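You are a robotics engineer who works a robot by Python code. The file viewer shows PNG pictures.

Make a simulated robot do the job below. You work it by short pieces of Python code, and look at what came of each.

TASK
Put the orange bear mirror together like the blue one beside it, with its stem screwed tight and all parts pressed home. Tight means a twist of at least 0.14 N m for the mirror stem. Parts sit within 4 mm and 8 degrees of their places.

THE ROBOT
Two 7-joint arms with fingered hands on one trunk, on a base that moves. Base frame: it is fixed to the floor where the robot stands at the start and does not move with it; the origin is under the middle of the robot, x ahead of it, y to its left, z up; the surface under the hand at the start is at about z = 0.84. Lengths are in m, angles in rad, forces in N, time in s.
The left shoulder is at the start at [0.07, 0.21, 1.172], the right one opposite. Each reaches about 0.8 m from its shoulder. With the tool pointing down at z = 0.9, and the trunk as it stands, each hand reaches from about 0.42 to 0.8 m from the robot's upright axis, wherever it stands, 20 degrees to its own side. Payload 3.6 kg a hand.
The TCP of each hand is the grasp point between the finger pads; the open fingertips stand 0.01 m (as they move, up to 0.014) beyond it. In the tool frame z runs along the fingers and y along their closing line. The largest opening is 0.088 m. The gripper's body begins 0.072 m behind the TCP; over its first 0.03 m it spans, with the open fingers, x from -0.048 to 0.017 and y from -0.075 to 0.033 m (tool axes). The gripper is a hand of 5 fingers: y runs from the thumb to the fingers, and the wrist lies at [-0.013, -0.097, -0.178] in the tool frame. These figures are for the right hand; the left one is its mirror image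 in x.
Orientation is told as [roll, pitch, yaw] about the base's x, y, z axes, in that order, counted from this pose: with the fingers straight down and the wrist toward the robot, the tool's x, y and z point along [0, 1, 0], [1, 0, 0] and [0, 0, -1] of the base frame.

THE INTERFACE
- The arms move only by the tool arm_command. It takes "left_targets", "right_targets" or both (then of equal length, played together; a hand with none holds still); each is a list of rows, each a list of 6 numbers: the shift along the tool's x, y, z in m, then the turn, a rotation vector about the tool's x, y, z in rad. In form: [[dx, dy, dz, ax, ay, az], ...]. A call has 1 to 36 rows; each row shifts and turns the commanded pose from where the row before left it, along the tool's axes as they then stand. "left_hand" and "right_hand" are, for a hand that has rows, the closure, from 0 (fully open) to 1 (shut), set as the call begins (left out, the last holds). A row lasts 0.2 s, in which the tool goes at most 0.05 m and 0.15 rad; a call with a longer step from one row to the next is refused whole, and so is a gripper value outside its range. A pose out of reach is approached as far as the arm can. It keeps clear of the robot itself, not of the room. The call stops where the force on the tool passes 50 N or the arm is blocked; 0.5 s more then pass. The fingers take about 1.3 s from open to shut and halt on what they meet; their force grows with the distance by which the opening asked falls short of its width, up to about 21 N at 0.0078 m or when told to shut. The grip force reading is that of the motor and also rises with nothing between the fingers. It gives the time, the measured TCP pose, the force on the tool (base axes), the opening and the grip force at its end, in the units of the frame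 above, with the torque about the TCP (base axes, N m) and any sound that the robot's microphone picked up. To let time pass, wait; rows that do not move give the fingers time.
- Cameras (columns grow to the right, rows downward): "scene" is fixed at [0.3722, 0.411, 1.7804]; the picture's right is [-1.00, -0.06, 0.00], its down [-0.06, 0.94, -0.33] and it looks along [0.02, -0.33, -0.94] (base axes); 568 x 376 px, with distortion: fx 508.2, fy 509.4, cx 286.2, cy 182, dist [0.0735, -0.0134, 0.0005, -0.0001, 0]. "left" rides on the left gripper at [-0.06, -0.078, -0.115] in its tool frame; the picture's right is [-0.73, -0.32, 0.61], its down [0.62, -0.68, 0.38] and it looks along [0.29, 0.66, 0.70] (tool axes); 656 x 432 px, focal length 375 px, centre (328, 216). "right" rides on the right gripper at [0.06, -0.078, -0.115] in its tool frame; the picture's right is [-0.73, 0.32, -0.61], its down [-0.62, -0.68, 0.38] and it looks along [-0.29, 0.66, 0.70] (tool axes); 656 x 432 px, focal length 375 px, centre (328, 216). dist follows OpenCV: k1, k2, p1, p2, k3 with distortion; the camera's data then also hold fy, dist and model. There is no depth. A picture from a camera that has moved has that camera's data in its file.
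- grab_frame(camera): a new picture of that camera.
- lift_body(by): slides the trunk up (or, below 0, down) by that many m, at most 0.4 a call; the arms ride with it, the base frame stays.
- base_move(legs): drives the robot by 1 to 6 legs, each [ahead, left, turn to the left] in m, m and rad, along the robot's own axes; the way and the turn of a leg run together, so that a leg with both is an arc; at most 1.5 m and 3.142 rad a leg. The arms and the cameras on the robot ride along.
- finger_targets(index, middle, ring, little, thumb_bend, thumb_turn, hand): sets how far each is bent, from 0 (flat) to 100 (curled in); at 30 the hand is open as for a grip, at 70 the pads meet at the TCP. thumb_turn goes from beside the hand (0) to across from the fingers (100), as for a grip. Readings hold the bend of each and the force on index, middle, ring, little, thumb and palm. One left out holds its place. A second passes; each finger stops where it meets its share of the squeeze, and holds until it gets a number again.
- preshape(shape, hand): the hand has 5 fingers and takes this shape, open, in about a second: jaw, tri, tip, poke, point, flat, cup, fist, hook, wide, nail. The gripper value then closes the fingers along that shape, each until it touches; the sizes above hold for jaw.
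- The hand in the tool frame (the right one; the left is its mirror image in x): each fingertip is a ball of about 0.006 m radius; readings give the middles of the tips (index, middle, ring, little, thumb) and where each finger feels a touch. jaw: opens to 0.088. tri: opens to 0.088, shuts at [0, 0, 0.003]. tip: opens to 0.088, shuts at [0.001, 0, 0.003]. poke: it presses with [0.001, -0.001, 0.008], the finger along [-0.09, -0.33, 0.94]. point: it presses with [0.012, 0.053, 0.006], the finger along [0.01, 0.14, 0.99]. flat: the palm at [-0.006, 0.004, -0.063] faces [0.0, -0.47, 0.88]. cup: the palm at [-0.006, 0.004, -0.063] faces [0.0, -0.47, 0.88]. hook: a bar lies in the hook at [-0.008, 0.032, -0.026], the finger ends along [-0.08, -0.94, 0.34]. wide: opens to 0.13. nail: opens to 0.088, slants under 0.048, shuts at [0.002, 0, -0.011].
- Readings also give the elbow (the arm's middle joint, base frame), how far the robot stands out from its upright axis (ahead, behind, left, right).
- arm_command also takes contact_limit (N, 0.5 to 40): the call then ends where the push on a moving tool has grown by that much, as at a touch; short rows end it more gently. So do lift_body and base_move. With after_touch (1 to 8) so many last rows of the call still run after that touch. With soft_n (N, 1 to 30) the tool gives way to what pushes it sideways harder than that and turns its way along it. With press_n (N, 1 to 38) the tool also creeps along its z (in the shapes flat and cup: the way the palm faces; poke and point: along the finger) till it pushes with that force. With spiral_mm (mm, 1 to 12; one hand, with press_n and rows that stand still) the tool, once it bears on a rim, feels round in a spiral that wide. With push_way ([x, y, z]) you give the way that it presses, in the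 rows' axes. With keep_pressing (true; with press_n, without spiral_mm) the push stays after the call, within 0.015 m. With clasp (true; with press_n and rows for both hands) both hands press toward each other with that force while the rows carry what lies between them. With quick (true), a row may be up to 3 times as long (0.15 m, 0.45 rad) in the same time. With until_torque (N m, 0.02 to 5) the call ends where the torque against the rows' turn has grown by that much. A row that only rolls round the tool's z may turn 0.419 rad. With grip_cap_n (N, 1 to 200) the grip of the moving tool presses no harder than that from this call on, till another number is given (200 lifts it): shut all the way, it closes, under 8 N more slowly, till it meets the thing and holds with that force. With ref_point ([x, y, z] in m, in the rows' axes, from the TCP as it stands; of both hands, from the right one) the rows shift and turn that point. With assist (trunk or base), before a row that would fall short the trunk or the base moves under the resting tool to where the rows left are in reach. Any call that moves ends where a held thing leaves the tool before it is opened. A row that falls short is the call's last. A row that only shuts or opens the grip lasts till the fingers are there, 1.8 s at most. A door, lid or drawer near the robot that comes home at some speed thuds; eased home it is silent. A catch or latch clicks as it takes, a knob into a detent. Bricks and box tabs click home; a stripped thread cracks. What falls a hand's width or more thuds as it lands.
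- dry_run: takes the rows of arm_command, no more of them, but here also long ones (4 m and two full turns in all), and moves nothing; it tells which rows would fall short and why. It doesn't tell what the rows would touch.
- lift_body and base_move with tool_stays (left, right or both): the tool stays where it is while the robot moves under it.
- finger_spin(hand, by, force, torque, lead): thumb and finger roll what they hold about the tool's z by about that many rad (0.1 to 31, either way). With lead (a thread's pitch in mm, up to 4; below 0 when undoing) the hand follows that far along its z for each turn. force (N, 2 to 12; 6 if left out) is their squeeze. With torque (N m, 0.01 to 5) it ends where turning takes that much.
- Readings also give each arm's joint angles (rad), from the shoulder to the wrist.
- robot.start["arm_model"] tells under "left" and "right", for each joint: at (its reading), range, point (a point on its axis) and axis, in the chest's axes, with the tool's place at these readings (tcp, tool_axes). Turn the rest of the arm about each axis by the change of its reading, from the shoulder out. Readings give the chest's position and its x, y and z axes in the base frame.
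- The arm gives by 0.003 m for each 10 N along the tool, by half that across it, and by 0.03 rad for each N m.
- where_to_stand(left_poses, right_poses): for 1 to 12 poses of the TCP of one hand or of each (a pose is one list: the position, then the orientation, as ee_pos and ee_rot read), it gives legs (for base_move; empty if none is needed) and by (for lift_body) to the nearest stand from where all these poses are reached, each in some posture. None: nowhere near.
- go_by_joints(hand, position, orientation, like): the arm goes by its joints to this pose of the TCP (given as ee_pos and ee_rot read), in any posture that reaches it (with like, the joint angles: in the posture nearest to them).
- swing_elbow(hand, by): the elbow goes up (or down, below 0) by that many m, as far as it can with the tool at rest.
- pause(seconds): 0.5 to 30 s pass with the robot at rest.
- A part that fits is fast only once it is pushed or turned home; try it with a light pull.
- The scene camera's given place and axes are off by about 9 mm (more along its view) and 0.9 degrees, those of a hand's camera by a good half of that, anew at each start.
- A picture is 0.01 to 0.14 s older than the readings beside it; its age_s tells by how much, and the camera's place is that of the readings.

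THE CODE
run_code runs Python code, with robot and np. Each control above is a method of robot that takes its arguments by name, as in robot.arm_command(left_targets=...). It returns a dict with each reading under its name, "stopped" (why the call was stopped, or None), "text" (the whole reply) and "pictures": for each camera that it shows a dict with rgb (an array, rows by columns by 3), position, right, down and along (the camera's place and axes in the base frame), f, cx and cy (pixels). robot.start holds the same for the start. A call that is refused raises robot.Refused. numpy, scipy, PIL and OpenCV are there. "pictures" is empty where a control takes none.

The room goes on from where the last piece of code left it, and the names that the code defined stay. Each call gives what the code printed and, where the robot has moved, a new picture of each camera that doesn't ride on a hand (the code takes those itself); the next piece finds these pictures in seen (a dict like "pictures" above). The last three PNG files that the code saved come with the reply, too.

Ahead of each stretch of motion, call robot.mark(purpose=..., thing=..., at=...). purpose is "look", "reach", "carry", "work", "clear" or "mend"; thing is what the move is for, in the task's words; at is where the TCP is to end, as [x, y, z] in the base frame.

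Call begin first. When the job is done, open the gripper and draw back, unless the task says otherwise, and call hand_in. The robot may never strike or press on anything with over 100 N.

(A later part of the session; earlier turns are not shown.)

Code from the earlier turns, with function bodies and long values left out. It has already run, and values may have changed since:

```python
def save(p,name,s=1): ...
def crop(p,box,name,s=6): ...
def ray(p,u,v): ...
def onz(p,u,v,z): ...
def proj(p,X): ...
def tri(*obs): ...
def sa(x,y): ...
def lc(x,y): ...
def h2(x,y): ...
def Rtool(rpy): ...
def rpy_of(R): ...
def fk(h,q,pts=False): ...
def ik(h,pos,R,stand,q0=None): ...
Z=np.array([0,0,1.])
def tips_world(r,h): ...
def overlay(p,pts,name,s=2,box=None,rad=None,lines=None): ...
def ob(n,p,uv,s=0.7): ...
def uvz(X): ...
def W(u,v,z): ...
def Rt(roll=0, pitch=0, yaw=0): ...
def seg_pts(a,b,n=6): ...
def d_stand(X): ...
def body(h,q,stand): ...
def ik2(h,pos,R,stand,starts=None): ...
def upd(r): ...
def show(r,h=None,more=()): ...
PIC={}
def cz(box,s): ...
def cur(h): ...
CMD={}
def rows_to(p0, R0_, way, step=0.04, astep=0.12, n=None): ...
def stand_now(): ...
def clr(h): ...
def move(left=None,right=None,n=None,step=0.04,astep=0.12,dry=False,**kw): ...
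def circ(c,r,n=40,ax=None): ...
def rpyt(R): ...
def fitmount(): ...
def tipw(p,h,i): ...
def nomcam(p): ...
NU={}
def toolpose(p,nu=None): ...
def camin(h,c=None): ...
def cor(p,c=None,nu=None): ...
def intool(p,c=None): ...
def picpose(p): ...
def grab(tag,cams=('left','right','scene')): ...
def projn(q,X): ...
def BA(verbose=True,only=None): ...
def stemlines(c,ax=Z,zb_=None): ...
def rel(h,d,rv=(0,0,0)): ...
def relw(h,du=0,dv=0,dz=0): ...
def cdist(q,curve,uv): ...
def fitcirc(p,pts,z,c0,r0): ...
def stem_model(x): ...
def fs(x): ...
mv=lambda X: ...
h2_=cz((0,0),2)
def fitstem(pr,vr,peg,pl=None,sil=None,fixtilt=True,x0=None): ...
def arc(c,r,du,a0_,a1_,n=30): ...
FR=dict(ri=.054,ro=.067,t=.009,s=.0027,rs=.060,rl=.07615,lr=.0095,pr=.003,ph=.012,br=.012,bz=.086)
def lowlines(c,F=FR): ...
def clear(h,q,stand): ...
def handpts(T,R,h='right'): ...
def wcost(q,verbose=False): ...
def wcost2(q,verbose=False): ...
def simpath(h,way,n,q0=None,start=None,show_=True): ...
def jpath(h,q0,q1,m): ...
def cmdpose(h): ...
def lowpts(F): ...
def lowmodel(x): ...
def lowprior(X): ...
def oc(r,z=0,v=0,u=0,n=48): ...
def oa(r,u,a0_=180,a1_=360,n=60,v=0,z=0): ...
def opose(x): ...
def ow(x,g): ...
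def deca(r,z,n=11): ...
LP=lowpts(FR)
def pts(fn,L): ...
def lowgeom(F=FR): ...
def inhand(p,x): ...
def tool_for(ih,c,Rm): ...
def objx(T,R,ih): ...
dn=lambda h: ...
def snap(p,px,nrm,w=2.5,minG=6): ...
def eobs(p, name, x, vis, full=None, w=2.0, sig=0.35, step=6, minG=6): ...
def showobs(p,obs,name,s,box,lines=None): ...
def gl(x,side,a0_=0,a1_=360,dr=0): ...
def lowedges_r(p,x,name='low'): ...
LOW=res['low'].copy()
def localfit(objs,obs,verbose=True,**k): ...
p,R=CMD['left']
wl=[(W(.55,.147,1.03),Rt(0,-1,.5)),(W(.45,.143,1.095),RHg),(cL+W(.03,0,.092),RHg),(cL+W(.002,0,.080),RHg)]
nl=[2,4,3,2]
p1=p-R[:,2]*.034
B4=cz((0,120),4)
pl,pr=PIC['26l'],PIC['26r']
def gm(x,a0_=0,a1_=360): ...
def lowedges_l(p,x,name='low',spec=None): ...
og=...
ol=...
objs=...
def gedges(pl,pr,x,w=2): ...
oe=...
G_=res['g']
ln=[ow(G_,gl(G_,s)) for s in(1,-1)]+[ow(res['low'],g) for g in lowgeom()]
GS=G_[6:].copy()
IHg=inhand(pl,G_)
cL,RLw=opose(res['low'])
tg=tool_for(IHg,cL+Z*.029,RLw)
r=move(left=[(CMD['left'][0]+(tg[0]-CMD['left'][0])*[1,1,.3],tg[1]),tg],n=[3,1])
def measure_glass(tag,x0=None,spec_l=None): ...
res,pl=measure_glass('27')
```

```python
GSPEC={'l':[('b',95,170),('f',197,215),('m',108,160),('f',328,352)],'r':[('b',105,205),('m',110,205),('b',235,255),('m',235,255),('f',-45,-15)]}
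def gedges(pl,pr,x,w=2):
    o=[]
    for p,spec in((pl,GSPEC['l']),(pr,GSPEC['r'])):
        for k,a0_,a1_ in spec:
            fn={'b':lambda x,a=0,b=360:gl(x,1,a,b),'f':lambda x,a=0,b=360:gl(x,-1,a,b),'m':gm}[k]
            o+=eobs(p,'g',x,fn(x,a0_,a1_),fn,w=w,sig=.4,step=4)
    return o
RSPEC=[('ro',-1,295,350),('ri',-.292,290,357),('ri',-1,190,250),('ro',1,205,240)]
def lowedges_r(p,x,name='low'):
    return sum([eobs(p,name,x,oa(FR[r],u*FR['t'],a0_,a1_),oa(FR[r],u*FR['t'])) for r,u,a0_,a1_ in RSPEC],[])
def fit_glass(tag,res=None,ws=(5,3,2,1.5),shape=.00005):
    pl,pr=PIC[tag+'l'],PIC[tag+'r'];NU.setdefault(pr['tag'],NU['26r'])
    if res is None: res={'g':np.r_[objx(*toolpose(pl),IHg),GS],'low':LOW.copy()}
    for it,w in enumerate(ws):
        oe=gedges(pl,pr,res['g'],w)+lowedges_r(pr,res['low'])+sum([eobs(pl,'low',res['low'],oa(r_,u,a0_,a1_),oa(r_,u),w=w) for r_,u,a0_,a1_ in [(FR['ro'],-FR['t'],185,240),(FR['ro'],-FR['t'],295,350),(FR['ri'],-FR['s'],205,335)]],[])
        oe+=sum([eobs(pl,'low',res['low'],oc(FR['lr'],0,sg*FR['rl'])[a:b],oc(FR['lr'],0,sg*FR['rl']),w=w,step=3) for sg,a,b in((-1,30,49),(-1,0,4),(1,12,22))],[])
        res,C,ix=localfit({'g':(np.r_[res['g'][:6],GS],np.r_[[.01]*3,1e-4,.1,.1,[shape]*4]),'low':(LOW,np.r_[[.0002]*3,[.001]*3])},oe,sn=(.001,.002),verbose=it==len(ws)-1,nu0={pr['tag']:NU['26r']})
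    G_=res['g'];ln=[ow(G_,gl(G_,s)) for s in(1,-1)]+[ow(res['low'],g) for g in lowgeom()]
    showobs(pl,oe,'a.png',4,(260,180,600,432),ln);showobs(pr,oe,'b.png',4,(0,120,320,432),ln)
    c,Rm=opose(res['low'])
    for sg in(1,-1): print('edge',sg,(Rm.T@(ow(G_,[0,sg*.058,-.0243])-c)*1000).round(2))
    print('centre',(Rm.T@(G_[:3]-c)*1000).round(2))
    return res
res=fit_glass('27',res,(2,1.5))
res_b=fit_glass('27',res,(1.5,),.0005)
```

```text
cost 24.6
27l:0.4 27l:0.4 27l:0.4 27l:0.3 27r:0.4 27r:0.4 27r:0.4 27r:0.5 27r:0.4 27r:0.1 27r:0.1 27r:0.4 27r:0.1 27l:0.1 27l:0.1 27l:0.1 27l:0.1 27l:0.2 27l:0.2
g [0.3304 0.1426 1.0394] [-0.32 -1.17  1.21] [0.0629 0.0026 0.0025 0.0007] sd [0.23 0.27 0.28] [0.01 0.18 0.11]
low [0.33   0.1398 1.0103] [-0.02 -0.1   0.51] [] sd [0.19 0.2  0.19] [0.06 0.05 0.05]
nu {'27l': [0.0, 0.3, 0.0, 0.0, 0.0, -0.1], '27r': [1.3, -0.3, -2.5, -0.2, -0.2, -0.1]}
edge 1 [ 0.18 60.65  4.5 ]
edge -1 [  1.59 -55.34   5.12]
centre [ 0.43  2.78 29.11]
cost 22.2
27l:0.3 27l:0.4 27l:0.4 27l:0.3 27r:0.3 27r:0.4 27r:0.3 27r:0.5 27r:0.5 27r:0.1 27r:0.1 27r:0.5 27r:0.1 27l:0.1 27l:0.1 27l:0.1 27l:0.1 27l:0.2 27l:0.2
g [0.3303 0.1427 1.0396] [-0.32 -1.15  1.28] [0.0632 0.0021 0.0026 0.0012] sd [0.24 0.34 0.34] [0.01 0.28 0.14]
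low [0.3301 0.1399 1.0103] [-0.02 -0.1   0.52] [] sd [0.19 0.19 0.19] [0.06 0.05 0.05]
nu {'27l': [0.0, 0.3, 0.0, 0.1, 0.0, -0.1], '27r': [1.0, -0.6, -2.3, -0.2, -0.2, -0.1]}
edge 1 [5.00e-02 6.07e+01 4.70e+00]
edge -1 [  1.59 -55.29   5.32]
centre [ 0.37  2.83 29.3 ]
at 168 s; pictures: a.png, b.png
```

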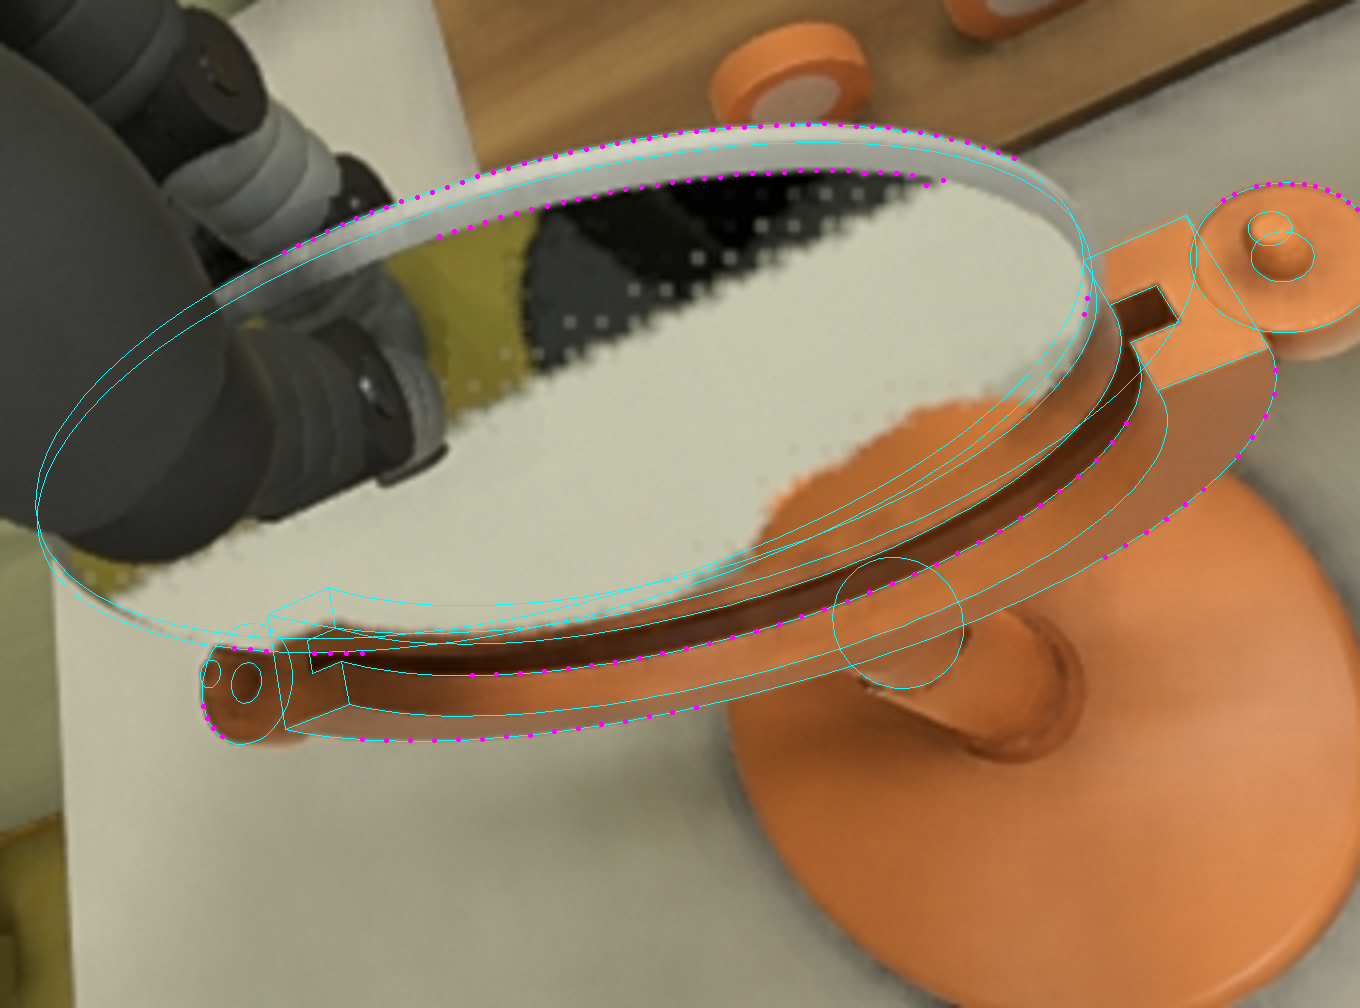

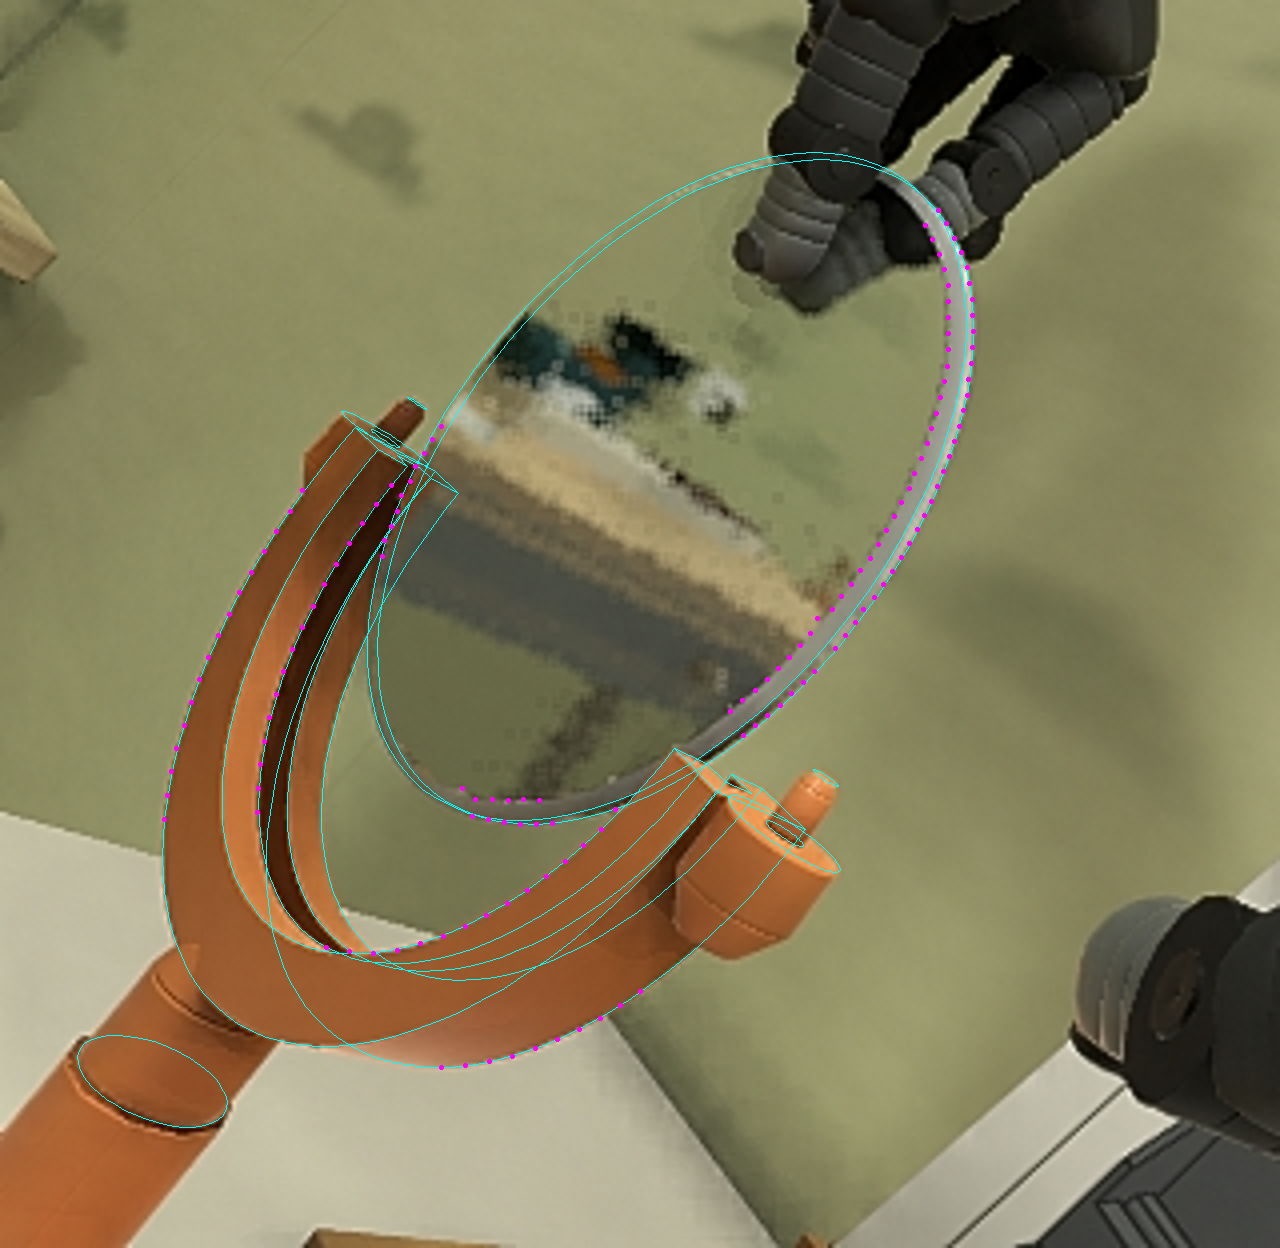

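```python
import inspect
IHg=inhand(PIC['27l'],res['g']); CMD['left']=toolpose(PIC['27l'])
tg=tool_for(IHg,cL+Z*0.027,RLw)
print(uvz(tg[0]), rpyt(tg[1]), uvz(CMD['left'][0]), rpyt(CMD['left'][1]))
print(res['g'])
```

```text
[0.3306 0.1412 1.0818] [ 0.02 -0.18 11.79] [0.3301 0.1442 1.084 ] [-0.5  -1.15 12.49]
[ 2.88348025e-01  2.15326140e-01  1.03943204e+00 -5.58268940e-03
 -2.03614739e-02  2.11439669e-02  6.28711381e-02  2.56134312e-03
  2.46318959e-03  7.23021118e-04]
at 168 s; pictures: none, as the robot has not moved
```

```python
tg=tool_for(IHg,cL+Z*0.0265,RLw)
robot.mark(purpose="carry",thing="mirror glass",at=list(map(float,tg[0]-Z*0.027)))
r=move(left=[tg],n=[2])
grab('28',('left','right'))
res=fit_glass('28')
```

```text
t 168.4 stopped: None
left uvz [0.3301 0.1428 1.0797] rpy [-0.  -0.2 11.9] F [0.2, 0.6, -1.7] M [-0.01, 0.01, 0.01] gap 0.0 grip 10.5 ff [7.3, 4.1, 0.1, 0.0, 11.3, 0.0] q [2.41, 0.127, -2.14, 2.292, 1.571, -1.265, 2.487]
  > left_touch: [[-0.0071, -0.0009, 0.0043], [0.0077, 0.0021, 0.003], -, -, [-0.0004, -0.0033, 0.0017]]
  > left joints allow a turn about the tool's z of: [1.571, -1.571]
cost 20.1
28l:0.2 28l:0.2 28l:0.2 28l:0.3 28r:0.2 28r:0.4 28r:0.4 28r:0.4 28r:0.3 28r:0.1 28r:0.1 28r:0.6 28r:0.1 28l:0.1 28l:0.1 28l:0.1 28l:0.3 28l:0.3 28l:0.2
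g [0.3295 0.1398 1.0359] [-0.03  0.2   0.32] [0.0629 0.0026 0.0024 0.0007] sd [0.22 0.25 0.28] [0.01 0.16 0.1 ]
low [0.3301 0.1399 1.0103] [-0.03 -0.1   0.51] [] sd [0.19 0.19 0.2 ] [0.06 0.05 0.05]
nu {'28l': [0.1, -0.0, 1.2, 0.0, 0.0, -0.0], '28r': [1.0, -0.7, -2.3, -0.2, -0.2, -0.1]}
edge 1 [-0.49 57.91  1.29]
edge -1 [ -0.87 -58.09   1.29]
centre [-0.55 -0.09 25.59]
at 168 s; pictures: scene, a.png, b.png
```

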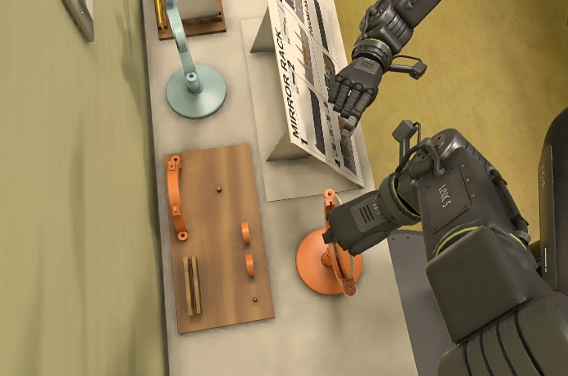

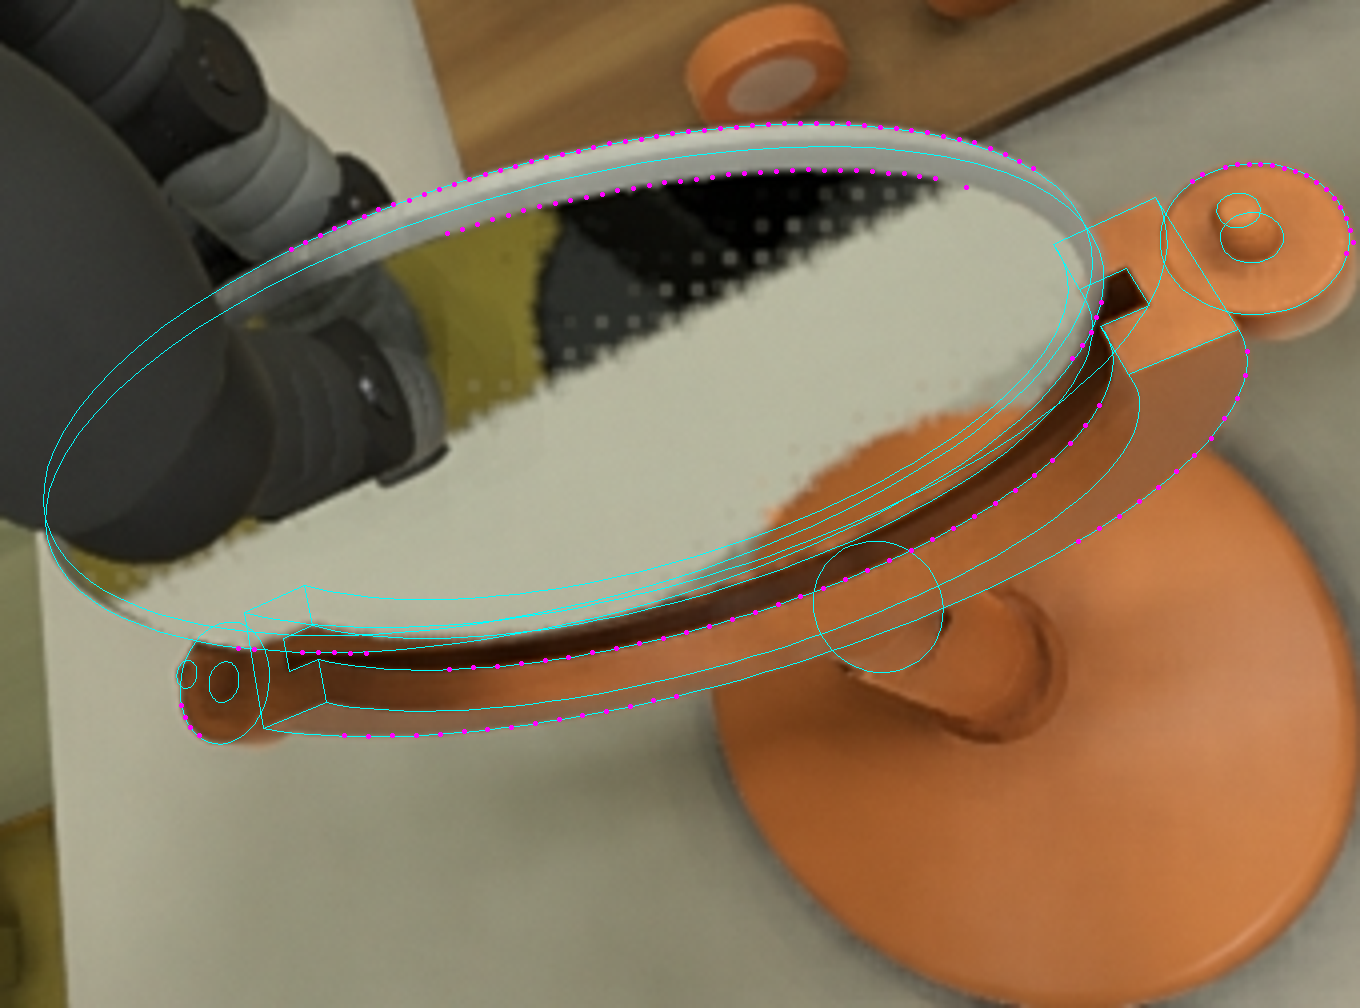

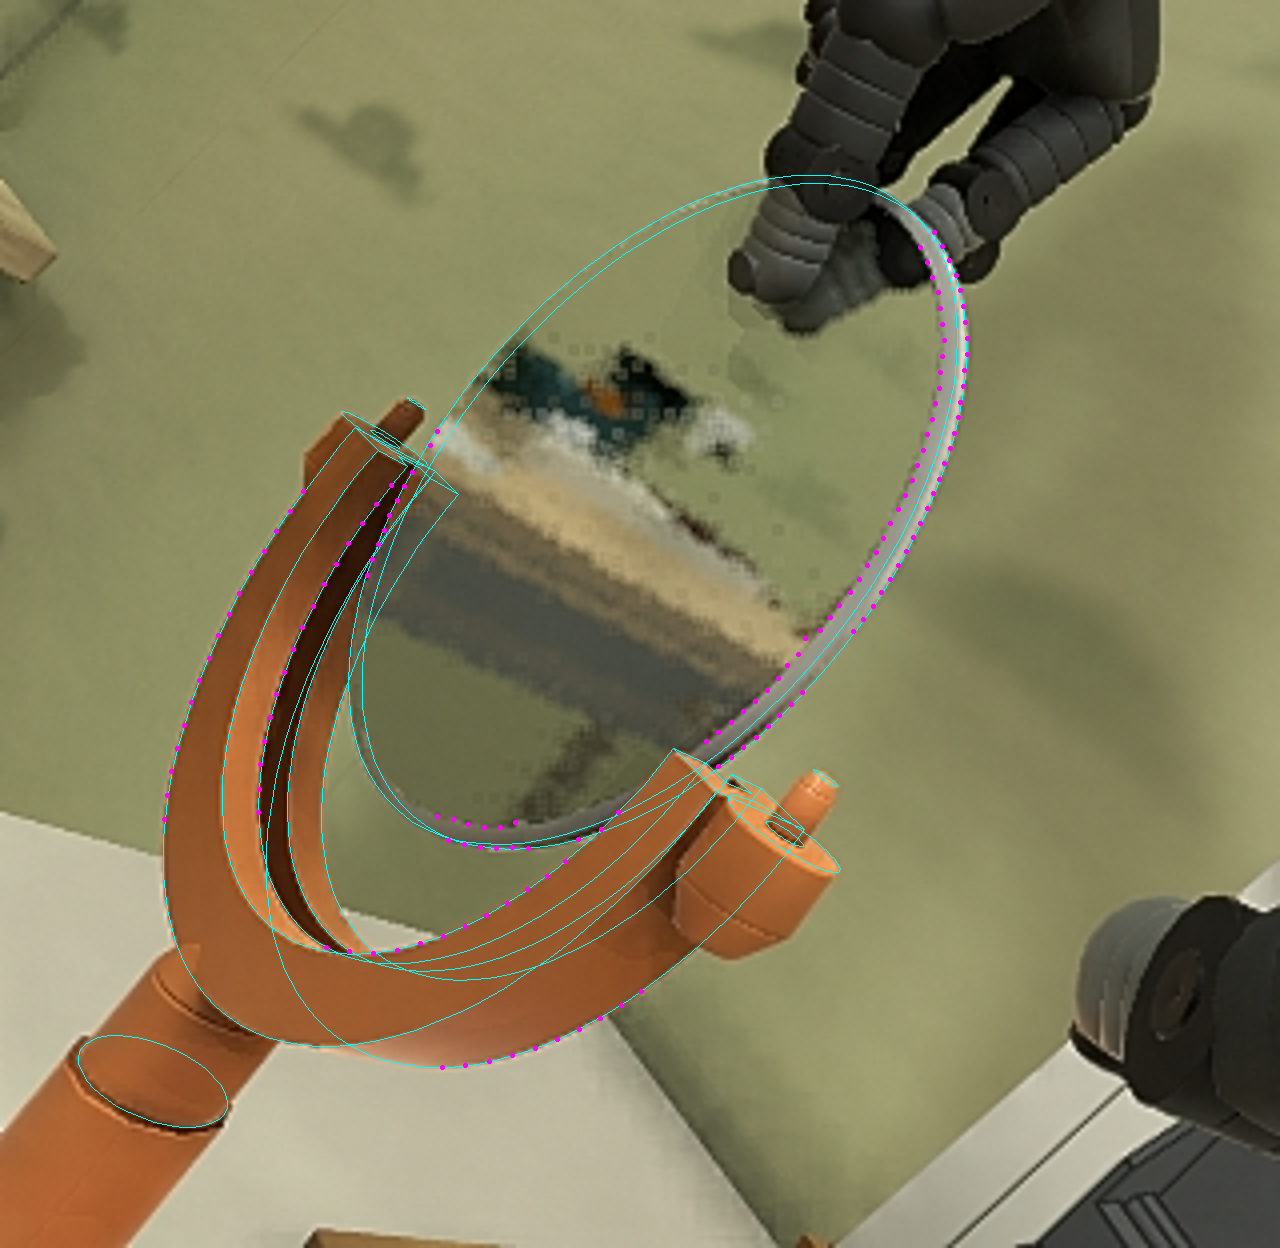

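```python
p0,R0=CMD['left']
w1=(p0+W(0.0006,0,-0.0008),R0); w2=(p0+W(0.0006,0,-0.008),R0); w3=(p0+W(0.0006,0,-0.030),R0)
r=move(left=[w1,w2,w3],n=[1,3,6],contact_limit=3)
grab('29',('left','right'))
save(PIC['29l'],'a.png') if False else None
crop(PIC['29l'],(260,150,620,432),'a.png',3);crop(PIC['29r'],(0,120,320,432),'b.png',3)
```

```text
t 171.2 stopped: stopped in row 10 (left hand): the force on the tool changed by as much as was asked; the commanded pose now lies on the row's line, as far along as the tool got
left uvz [0.33   0.1401 1.0524] rpy [ 0.  -0.1 11.9] F [-0.2, 0.7, 1.6] M [0.01, -0.01, 0.0] gap 0.0 grip 10.2 ff [7.0, 4.7, 0.1, 0.0, 11.4, 0.0] q [2.356, 0.077, -2.187, 2.293, 1.501, -1.237, 2.566]
  > left_touch: [[-0.0075, -0.0006, 0.0041], [0.0075, 0.0017, 0.0024], -, -, [-0.0007, -0.0029, 0.0017]]
  > left joints allow a turn about the tool's z of: [1.571, -1.396]
  > stopped in row 10 (left hand): the force on the tool changed by as much as was asked; the commanded pose now lies on the row's line, as far along as the tool got
at 171 s; pictures: scene, a.png, b.png
```

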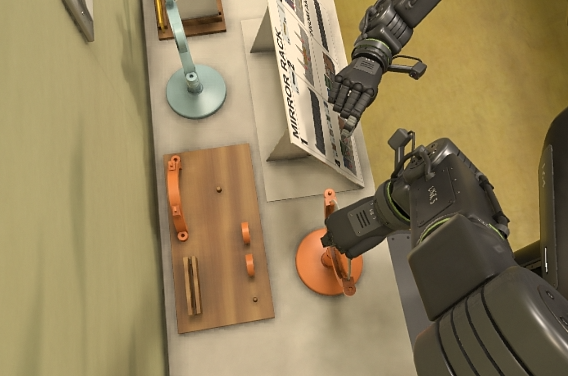

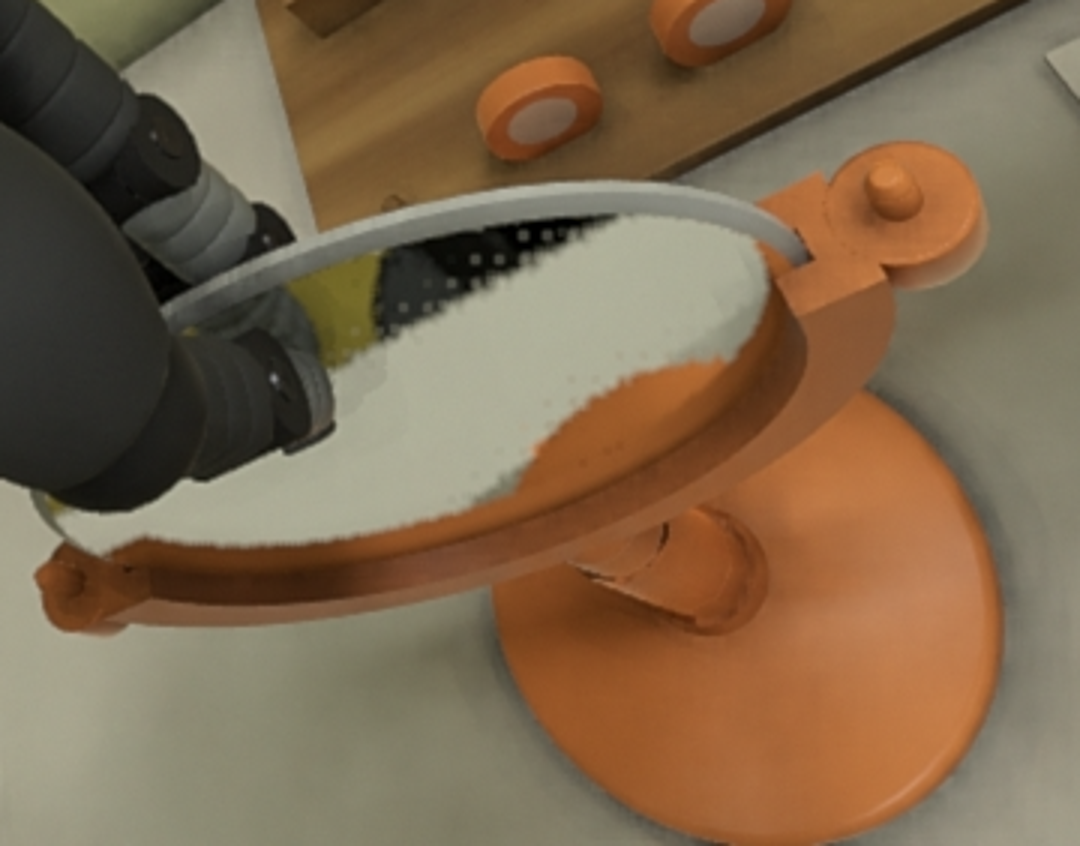

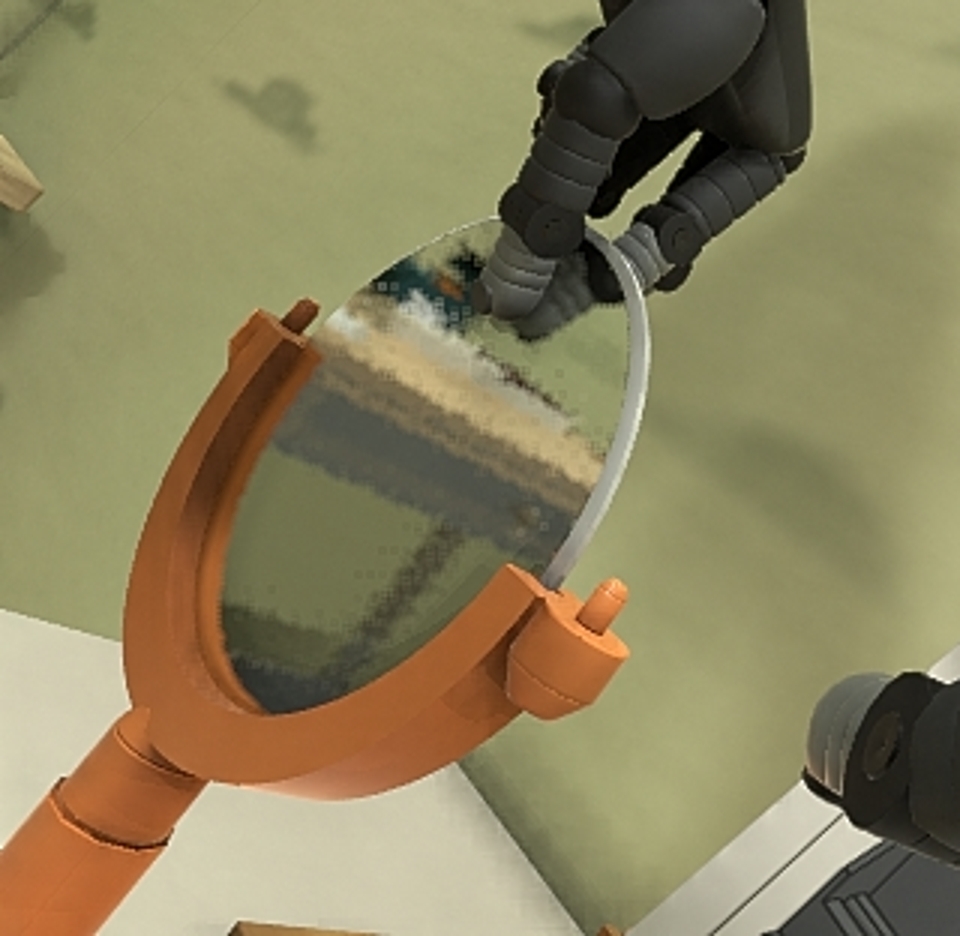

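```python
G=np.r_[cL+Z*(-0.0008),LOW[3:6],GS]
NU.setdefault('29r',NU['26r'])
ln=[ow(G,gl(G,s)) for s in(1,-1)]+[ow(LOW,g) for g in lowgeom()]
showobs(PIC['29r'],[],'b.png',4,(0,120,320,432),ln)
showobs(PIC['29l'],[],'a.png',4,(260,180,600,432),ln)
```

```text
at 171 s; pictures: b.png, a.png
```

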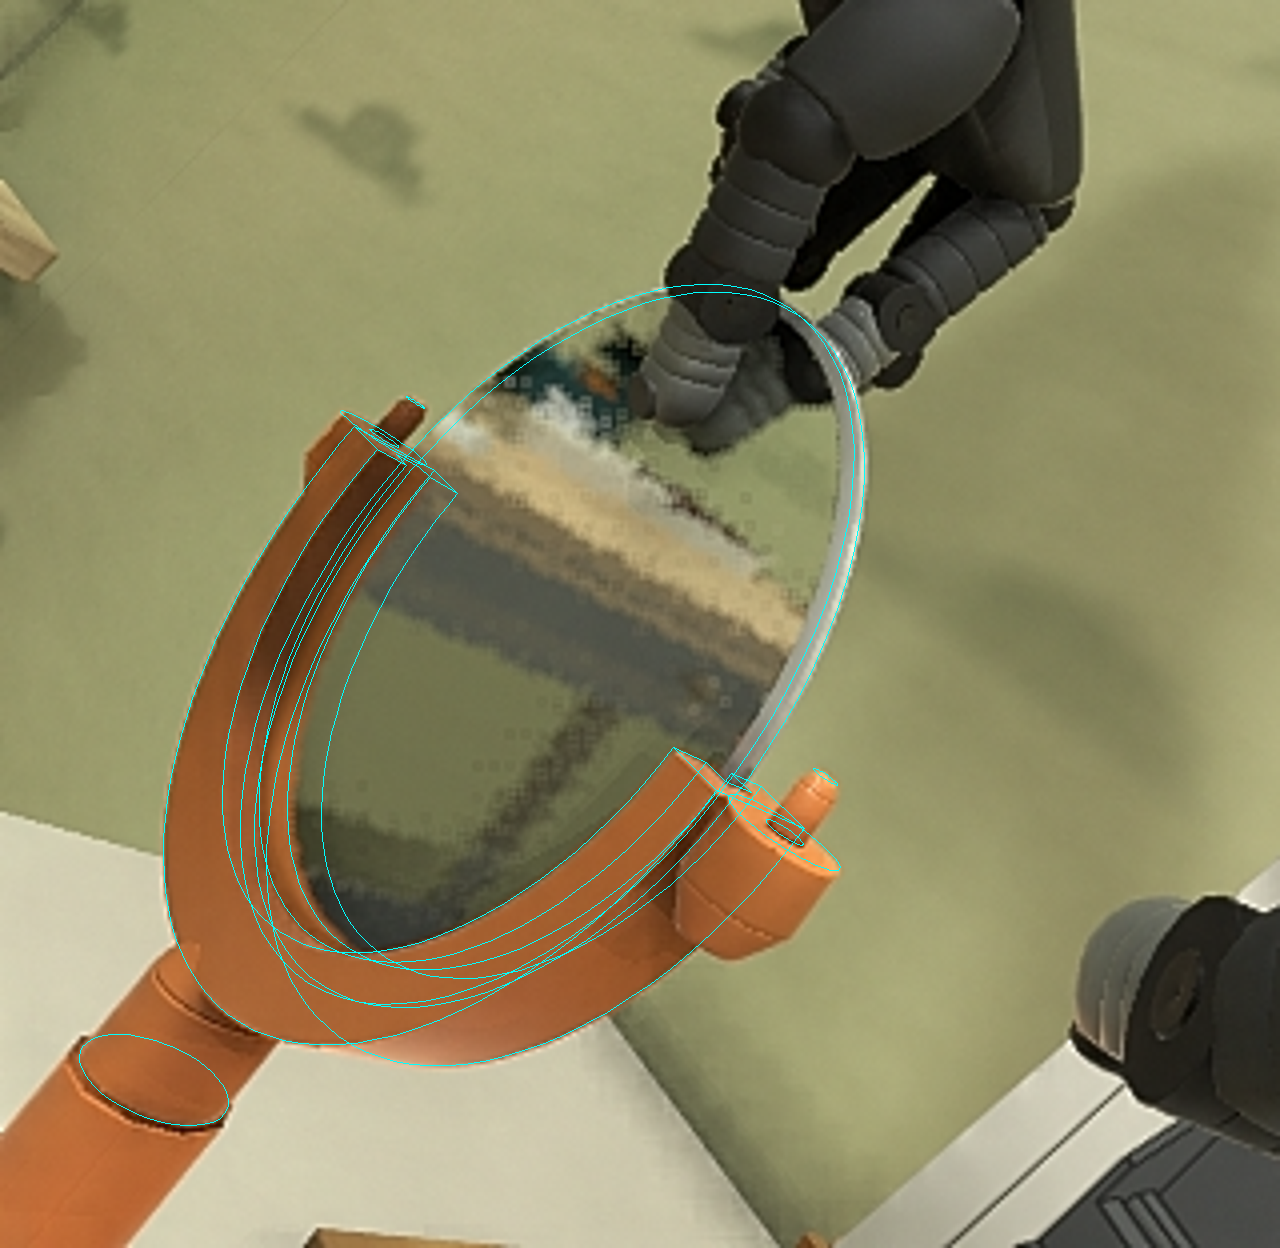

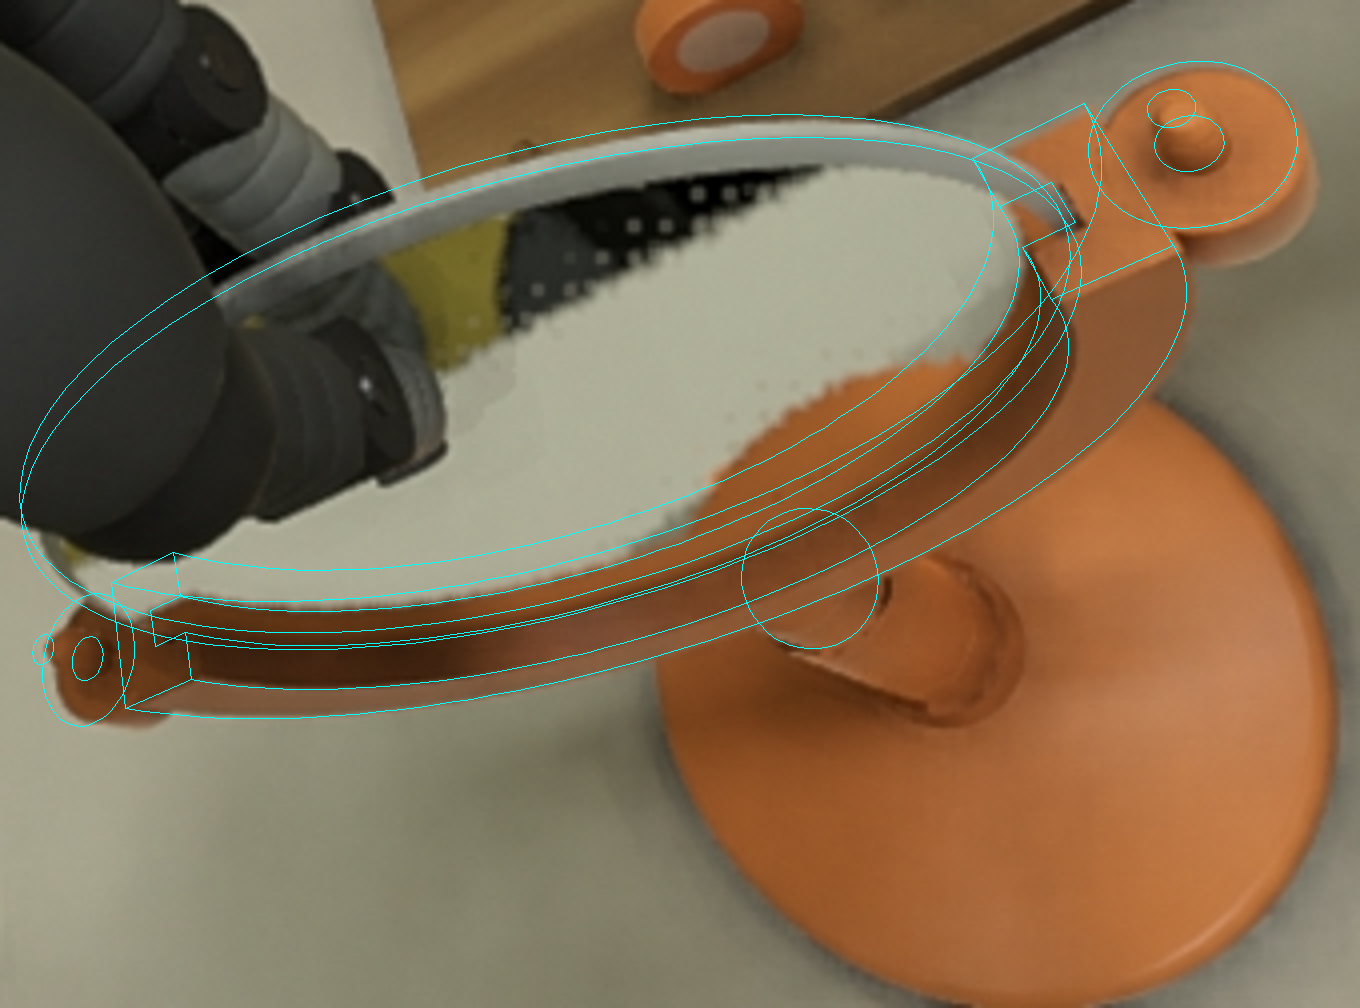

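```python
grab('29',('scene',))
crop(PIC['29l'],(0,0,656,432),'a.png',2)
crop(PIC['29s'],(150,130,290,340),'b.png',6)
print([k for k in PIC])
```

```text
['1l', '1r', '1s', '2l', '2r', '2s', '3l', '3r', '3s', '0s', '0l', '0r', '4r', '5l', '5r', '5s', '6l', '6r', '6s', '7l', '7r', '8l', '8r', '9l', '9r', '10l', '10r', '10s', '11l', '11r', '12r', '13r', '13l', '13bl', '13br', '13bs', '14l', '14r', '14s', '15l', '15r', '15s', '16l', '16s', '17l', '17r', '17s', '18l', '18r', '18s', '19l', '19r', '20l', '20r', '21l', '21r', '21s', '22l', '22r', '22s', '23l', '23s', '24l', '25l', '26l', '26r', '26s', '27l', '27r', '28l', '28r', '29l', '29r', '29s']
at 171 s; pictures: a.png, b.png
```

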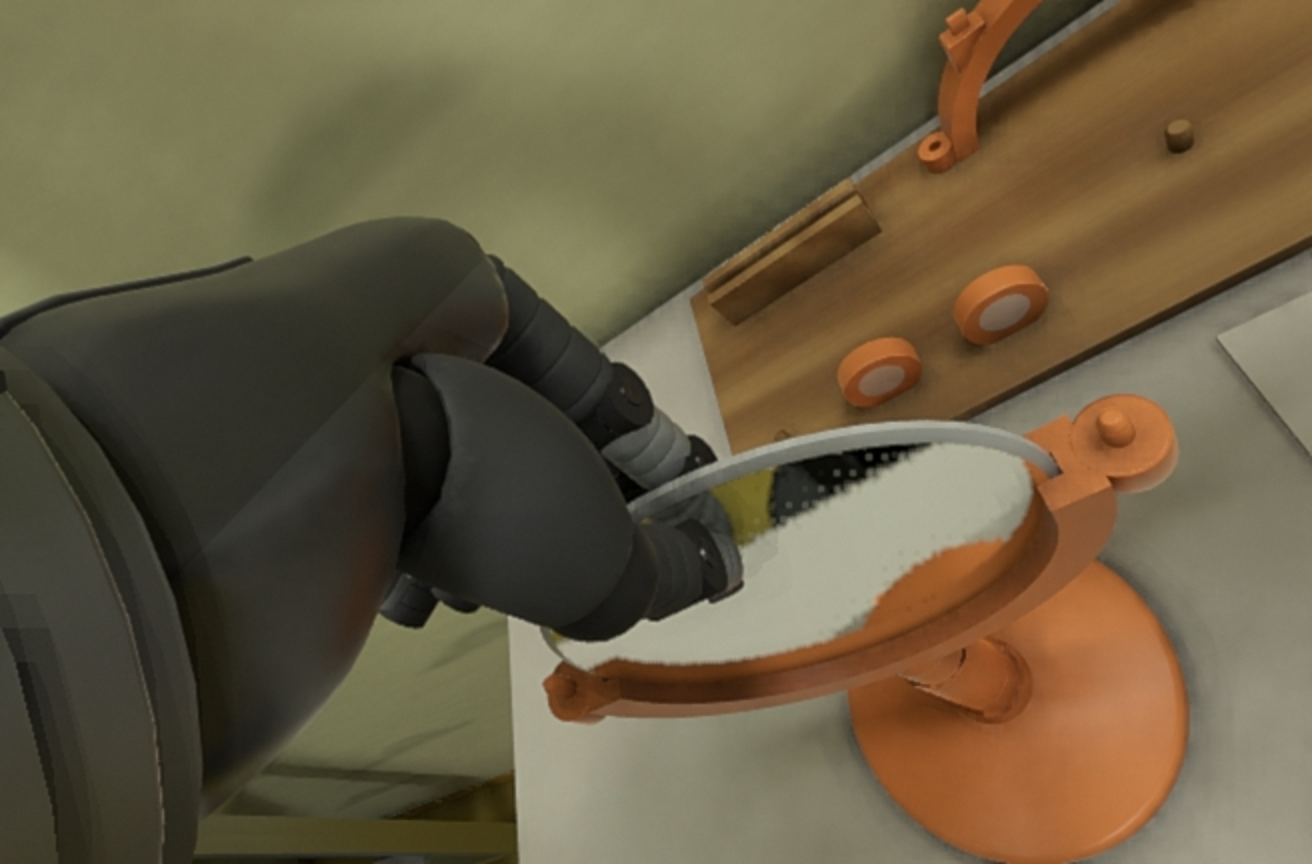

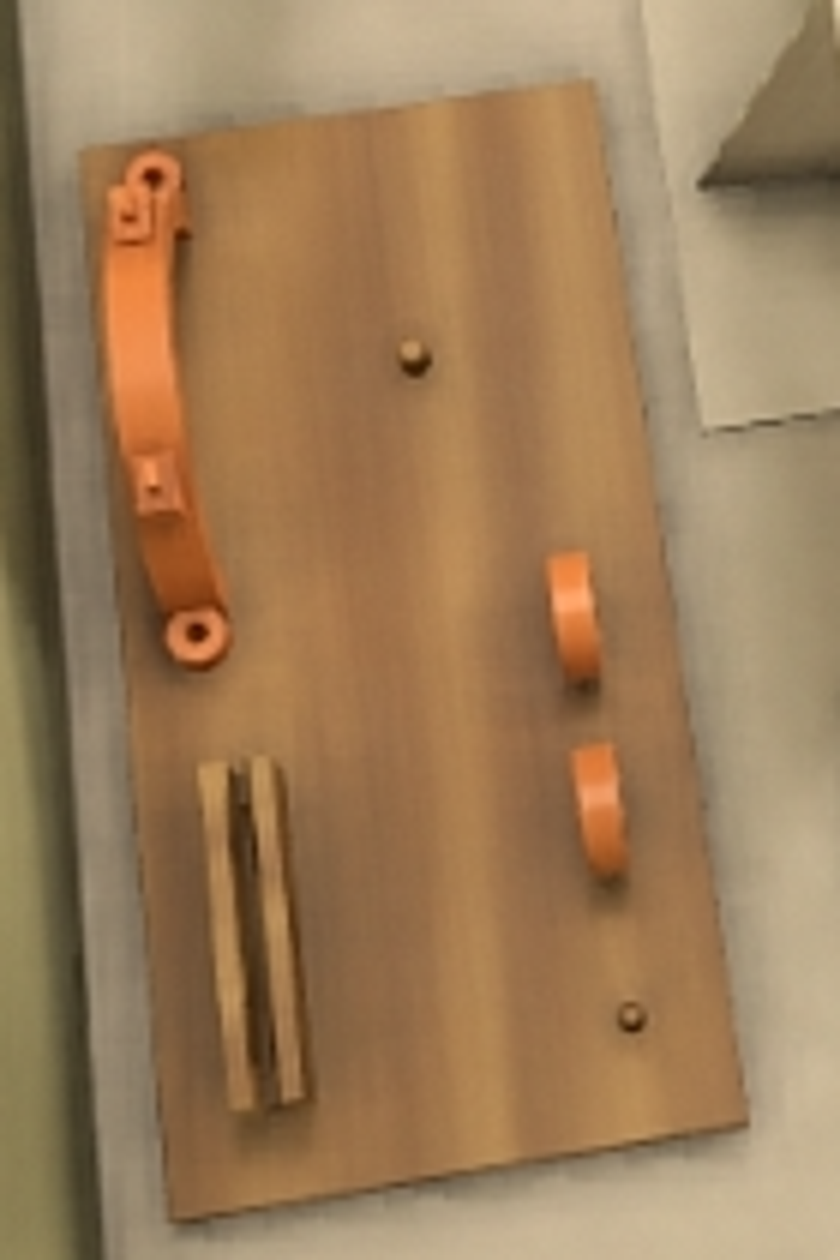

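```python
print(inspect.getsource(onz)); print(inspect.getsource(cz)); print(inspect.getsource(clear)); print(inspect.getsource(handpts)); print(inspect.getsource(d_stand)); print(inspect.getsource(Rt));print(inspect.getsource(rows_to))
f=cz((150,130,290,340),6)
for c in [(153,177),(197,633)]:
    print(uvz(onz(cor(PIC['29s']),f(*c) if f.__code__.co_argcount==2 else f(c),0.862)))
```

```text
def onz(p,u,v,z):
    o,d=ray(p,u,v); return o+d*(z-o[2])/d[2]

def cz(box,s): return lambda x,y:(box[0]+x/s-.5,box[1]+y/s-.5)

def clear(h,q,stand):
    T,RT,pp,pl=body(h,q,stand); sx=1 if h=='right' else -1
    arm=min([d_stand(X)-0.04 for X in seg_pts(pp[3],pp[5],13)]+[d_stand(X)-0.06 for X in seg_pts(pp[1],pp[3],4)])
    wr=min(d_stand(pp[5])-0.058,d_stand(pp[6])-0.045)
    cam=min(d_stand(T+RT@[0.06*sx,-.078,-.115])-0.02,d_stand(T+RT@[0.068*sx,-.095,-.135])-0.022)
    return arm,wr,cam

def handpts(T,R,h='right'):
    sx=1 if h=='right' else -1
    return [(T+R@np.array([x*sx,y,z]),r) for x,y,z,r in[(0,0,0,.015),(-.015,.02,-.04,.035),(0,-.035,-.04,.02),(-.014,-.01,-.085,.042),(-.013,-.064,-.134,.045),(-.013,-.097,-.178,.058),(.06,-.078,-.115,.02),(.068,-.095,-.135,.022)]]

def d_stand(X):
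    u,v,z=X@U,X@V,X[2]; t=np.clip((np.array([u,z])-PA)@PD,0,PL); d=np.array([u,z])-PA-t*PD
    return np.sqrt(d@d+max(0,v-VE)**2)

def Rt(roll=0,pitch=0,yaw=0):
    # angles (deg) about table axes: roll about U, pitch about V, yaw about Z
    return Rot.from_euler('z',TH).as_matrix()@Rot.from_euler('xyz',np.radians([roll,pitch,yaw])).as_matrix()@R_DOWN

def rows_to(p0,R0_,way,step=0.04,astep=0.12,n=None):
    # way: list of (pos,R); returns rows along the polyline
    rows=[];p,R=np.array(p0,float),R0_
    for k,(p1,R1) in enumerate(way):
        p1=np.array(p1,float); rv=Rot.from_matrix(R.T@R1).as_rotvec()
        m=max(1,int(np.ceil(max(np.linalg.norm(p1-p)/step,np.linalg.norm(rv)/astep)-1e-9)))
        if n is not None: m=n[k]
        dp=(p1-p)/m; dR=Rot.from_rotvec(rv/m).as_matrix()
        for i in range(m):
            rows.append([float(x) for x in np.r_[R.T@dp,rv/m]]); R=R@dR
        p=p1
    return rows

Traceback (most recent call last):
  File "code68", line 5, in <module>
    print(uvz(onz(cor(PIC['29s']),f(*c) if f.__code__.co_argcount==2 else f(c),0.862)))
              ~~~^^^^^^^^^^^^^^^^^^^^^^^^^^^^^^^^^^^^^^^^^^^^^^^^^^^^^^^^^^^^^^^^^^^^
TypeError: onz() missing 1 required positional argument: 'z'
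at 171 s; pictures: none, as the robot has not moved
```

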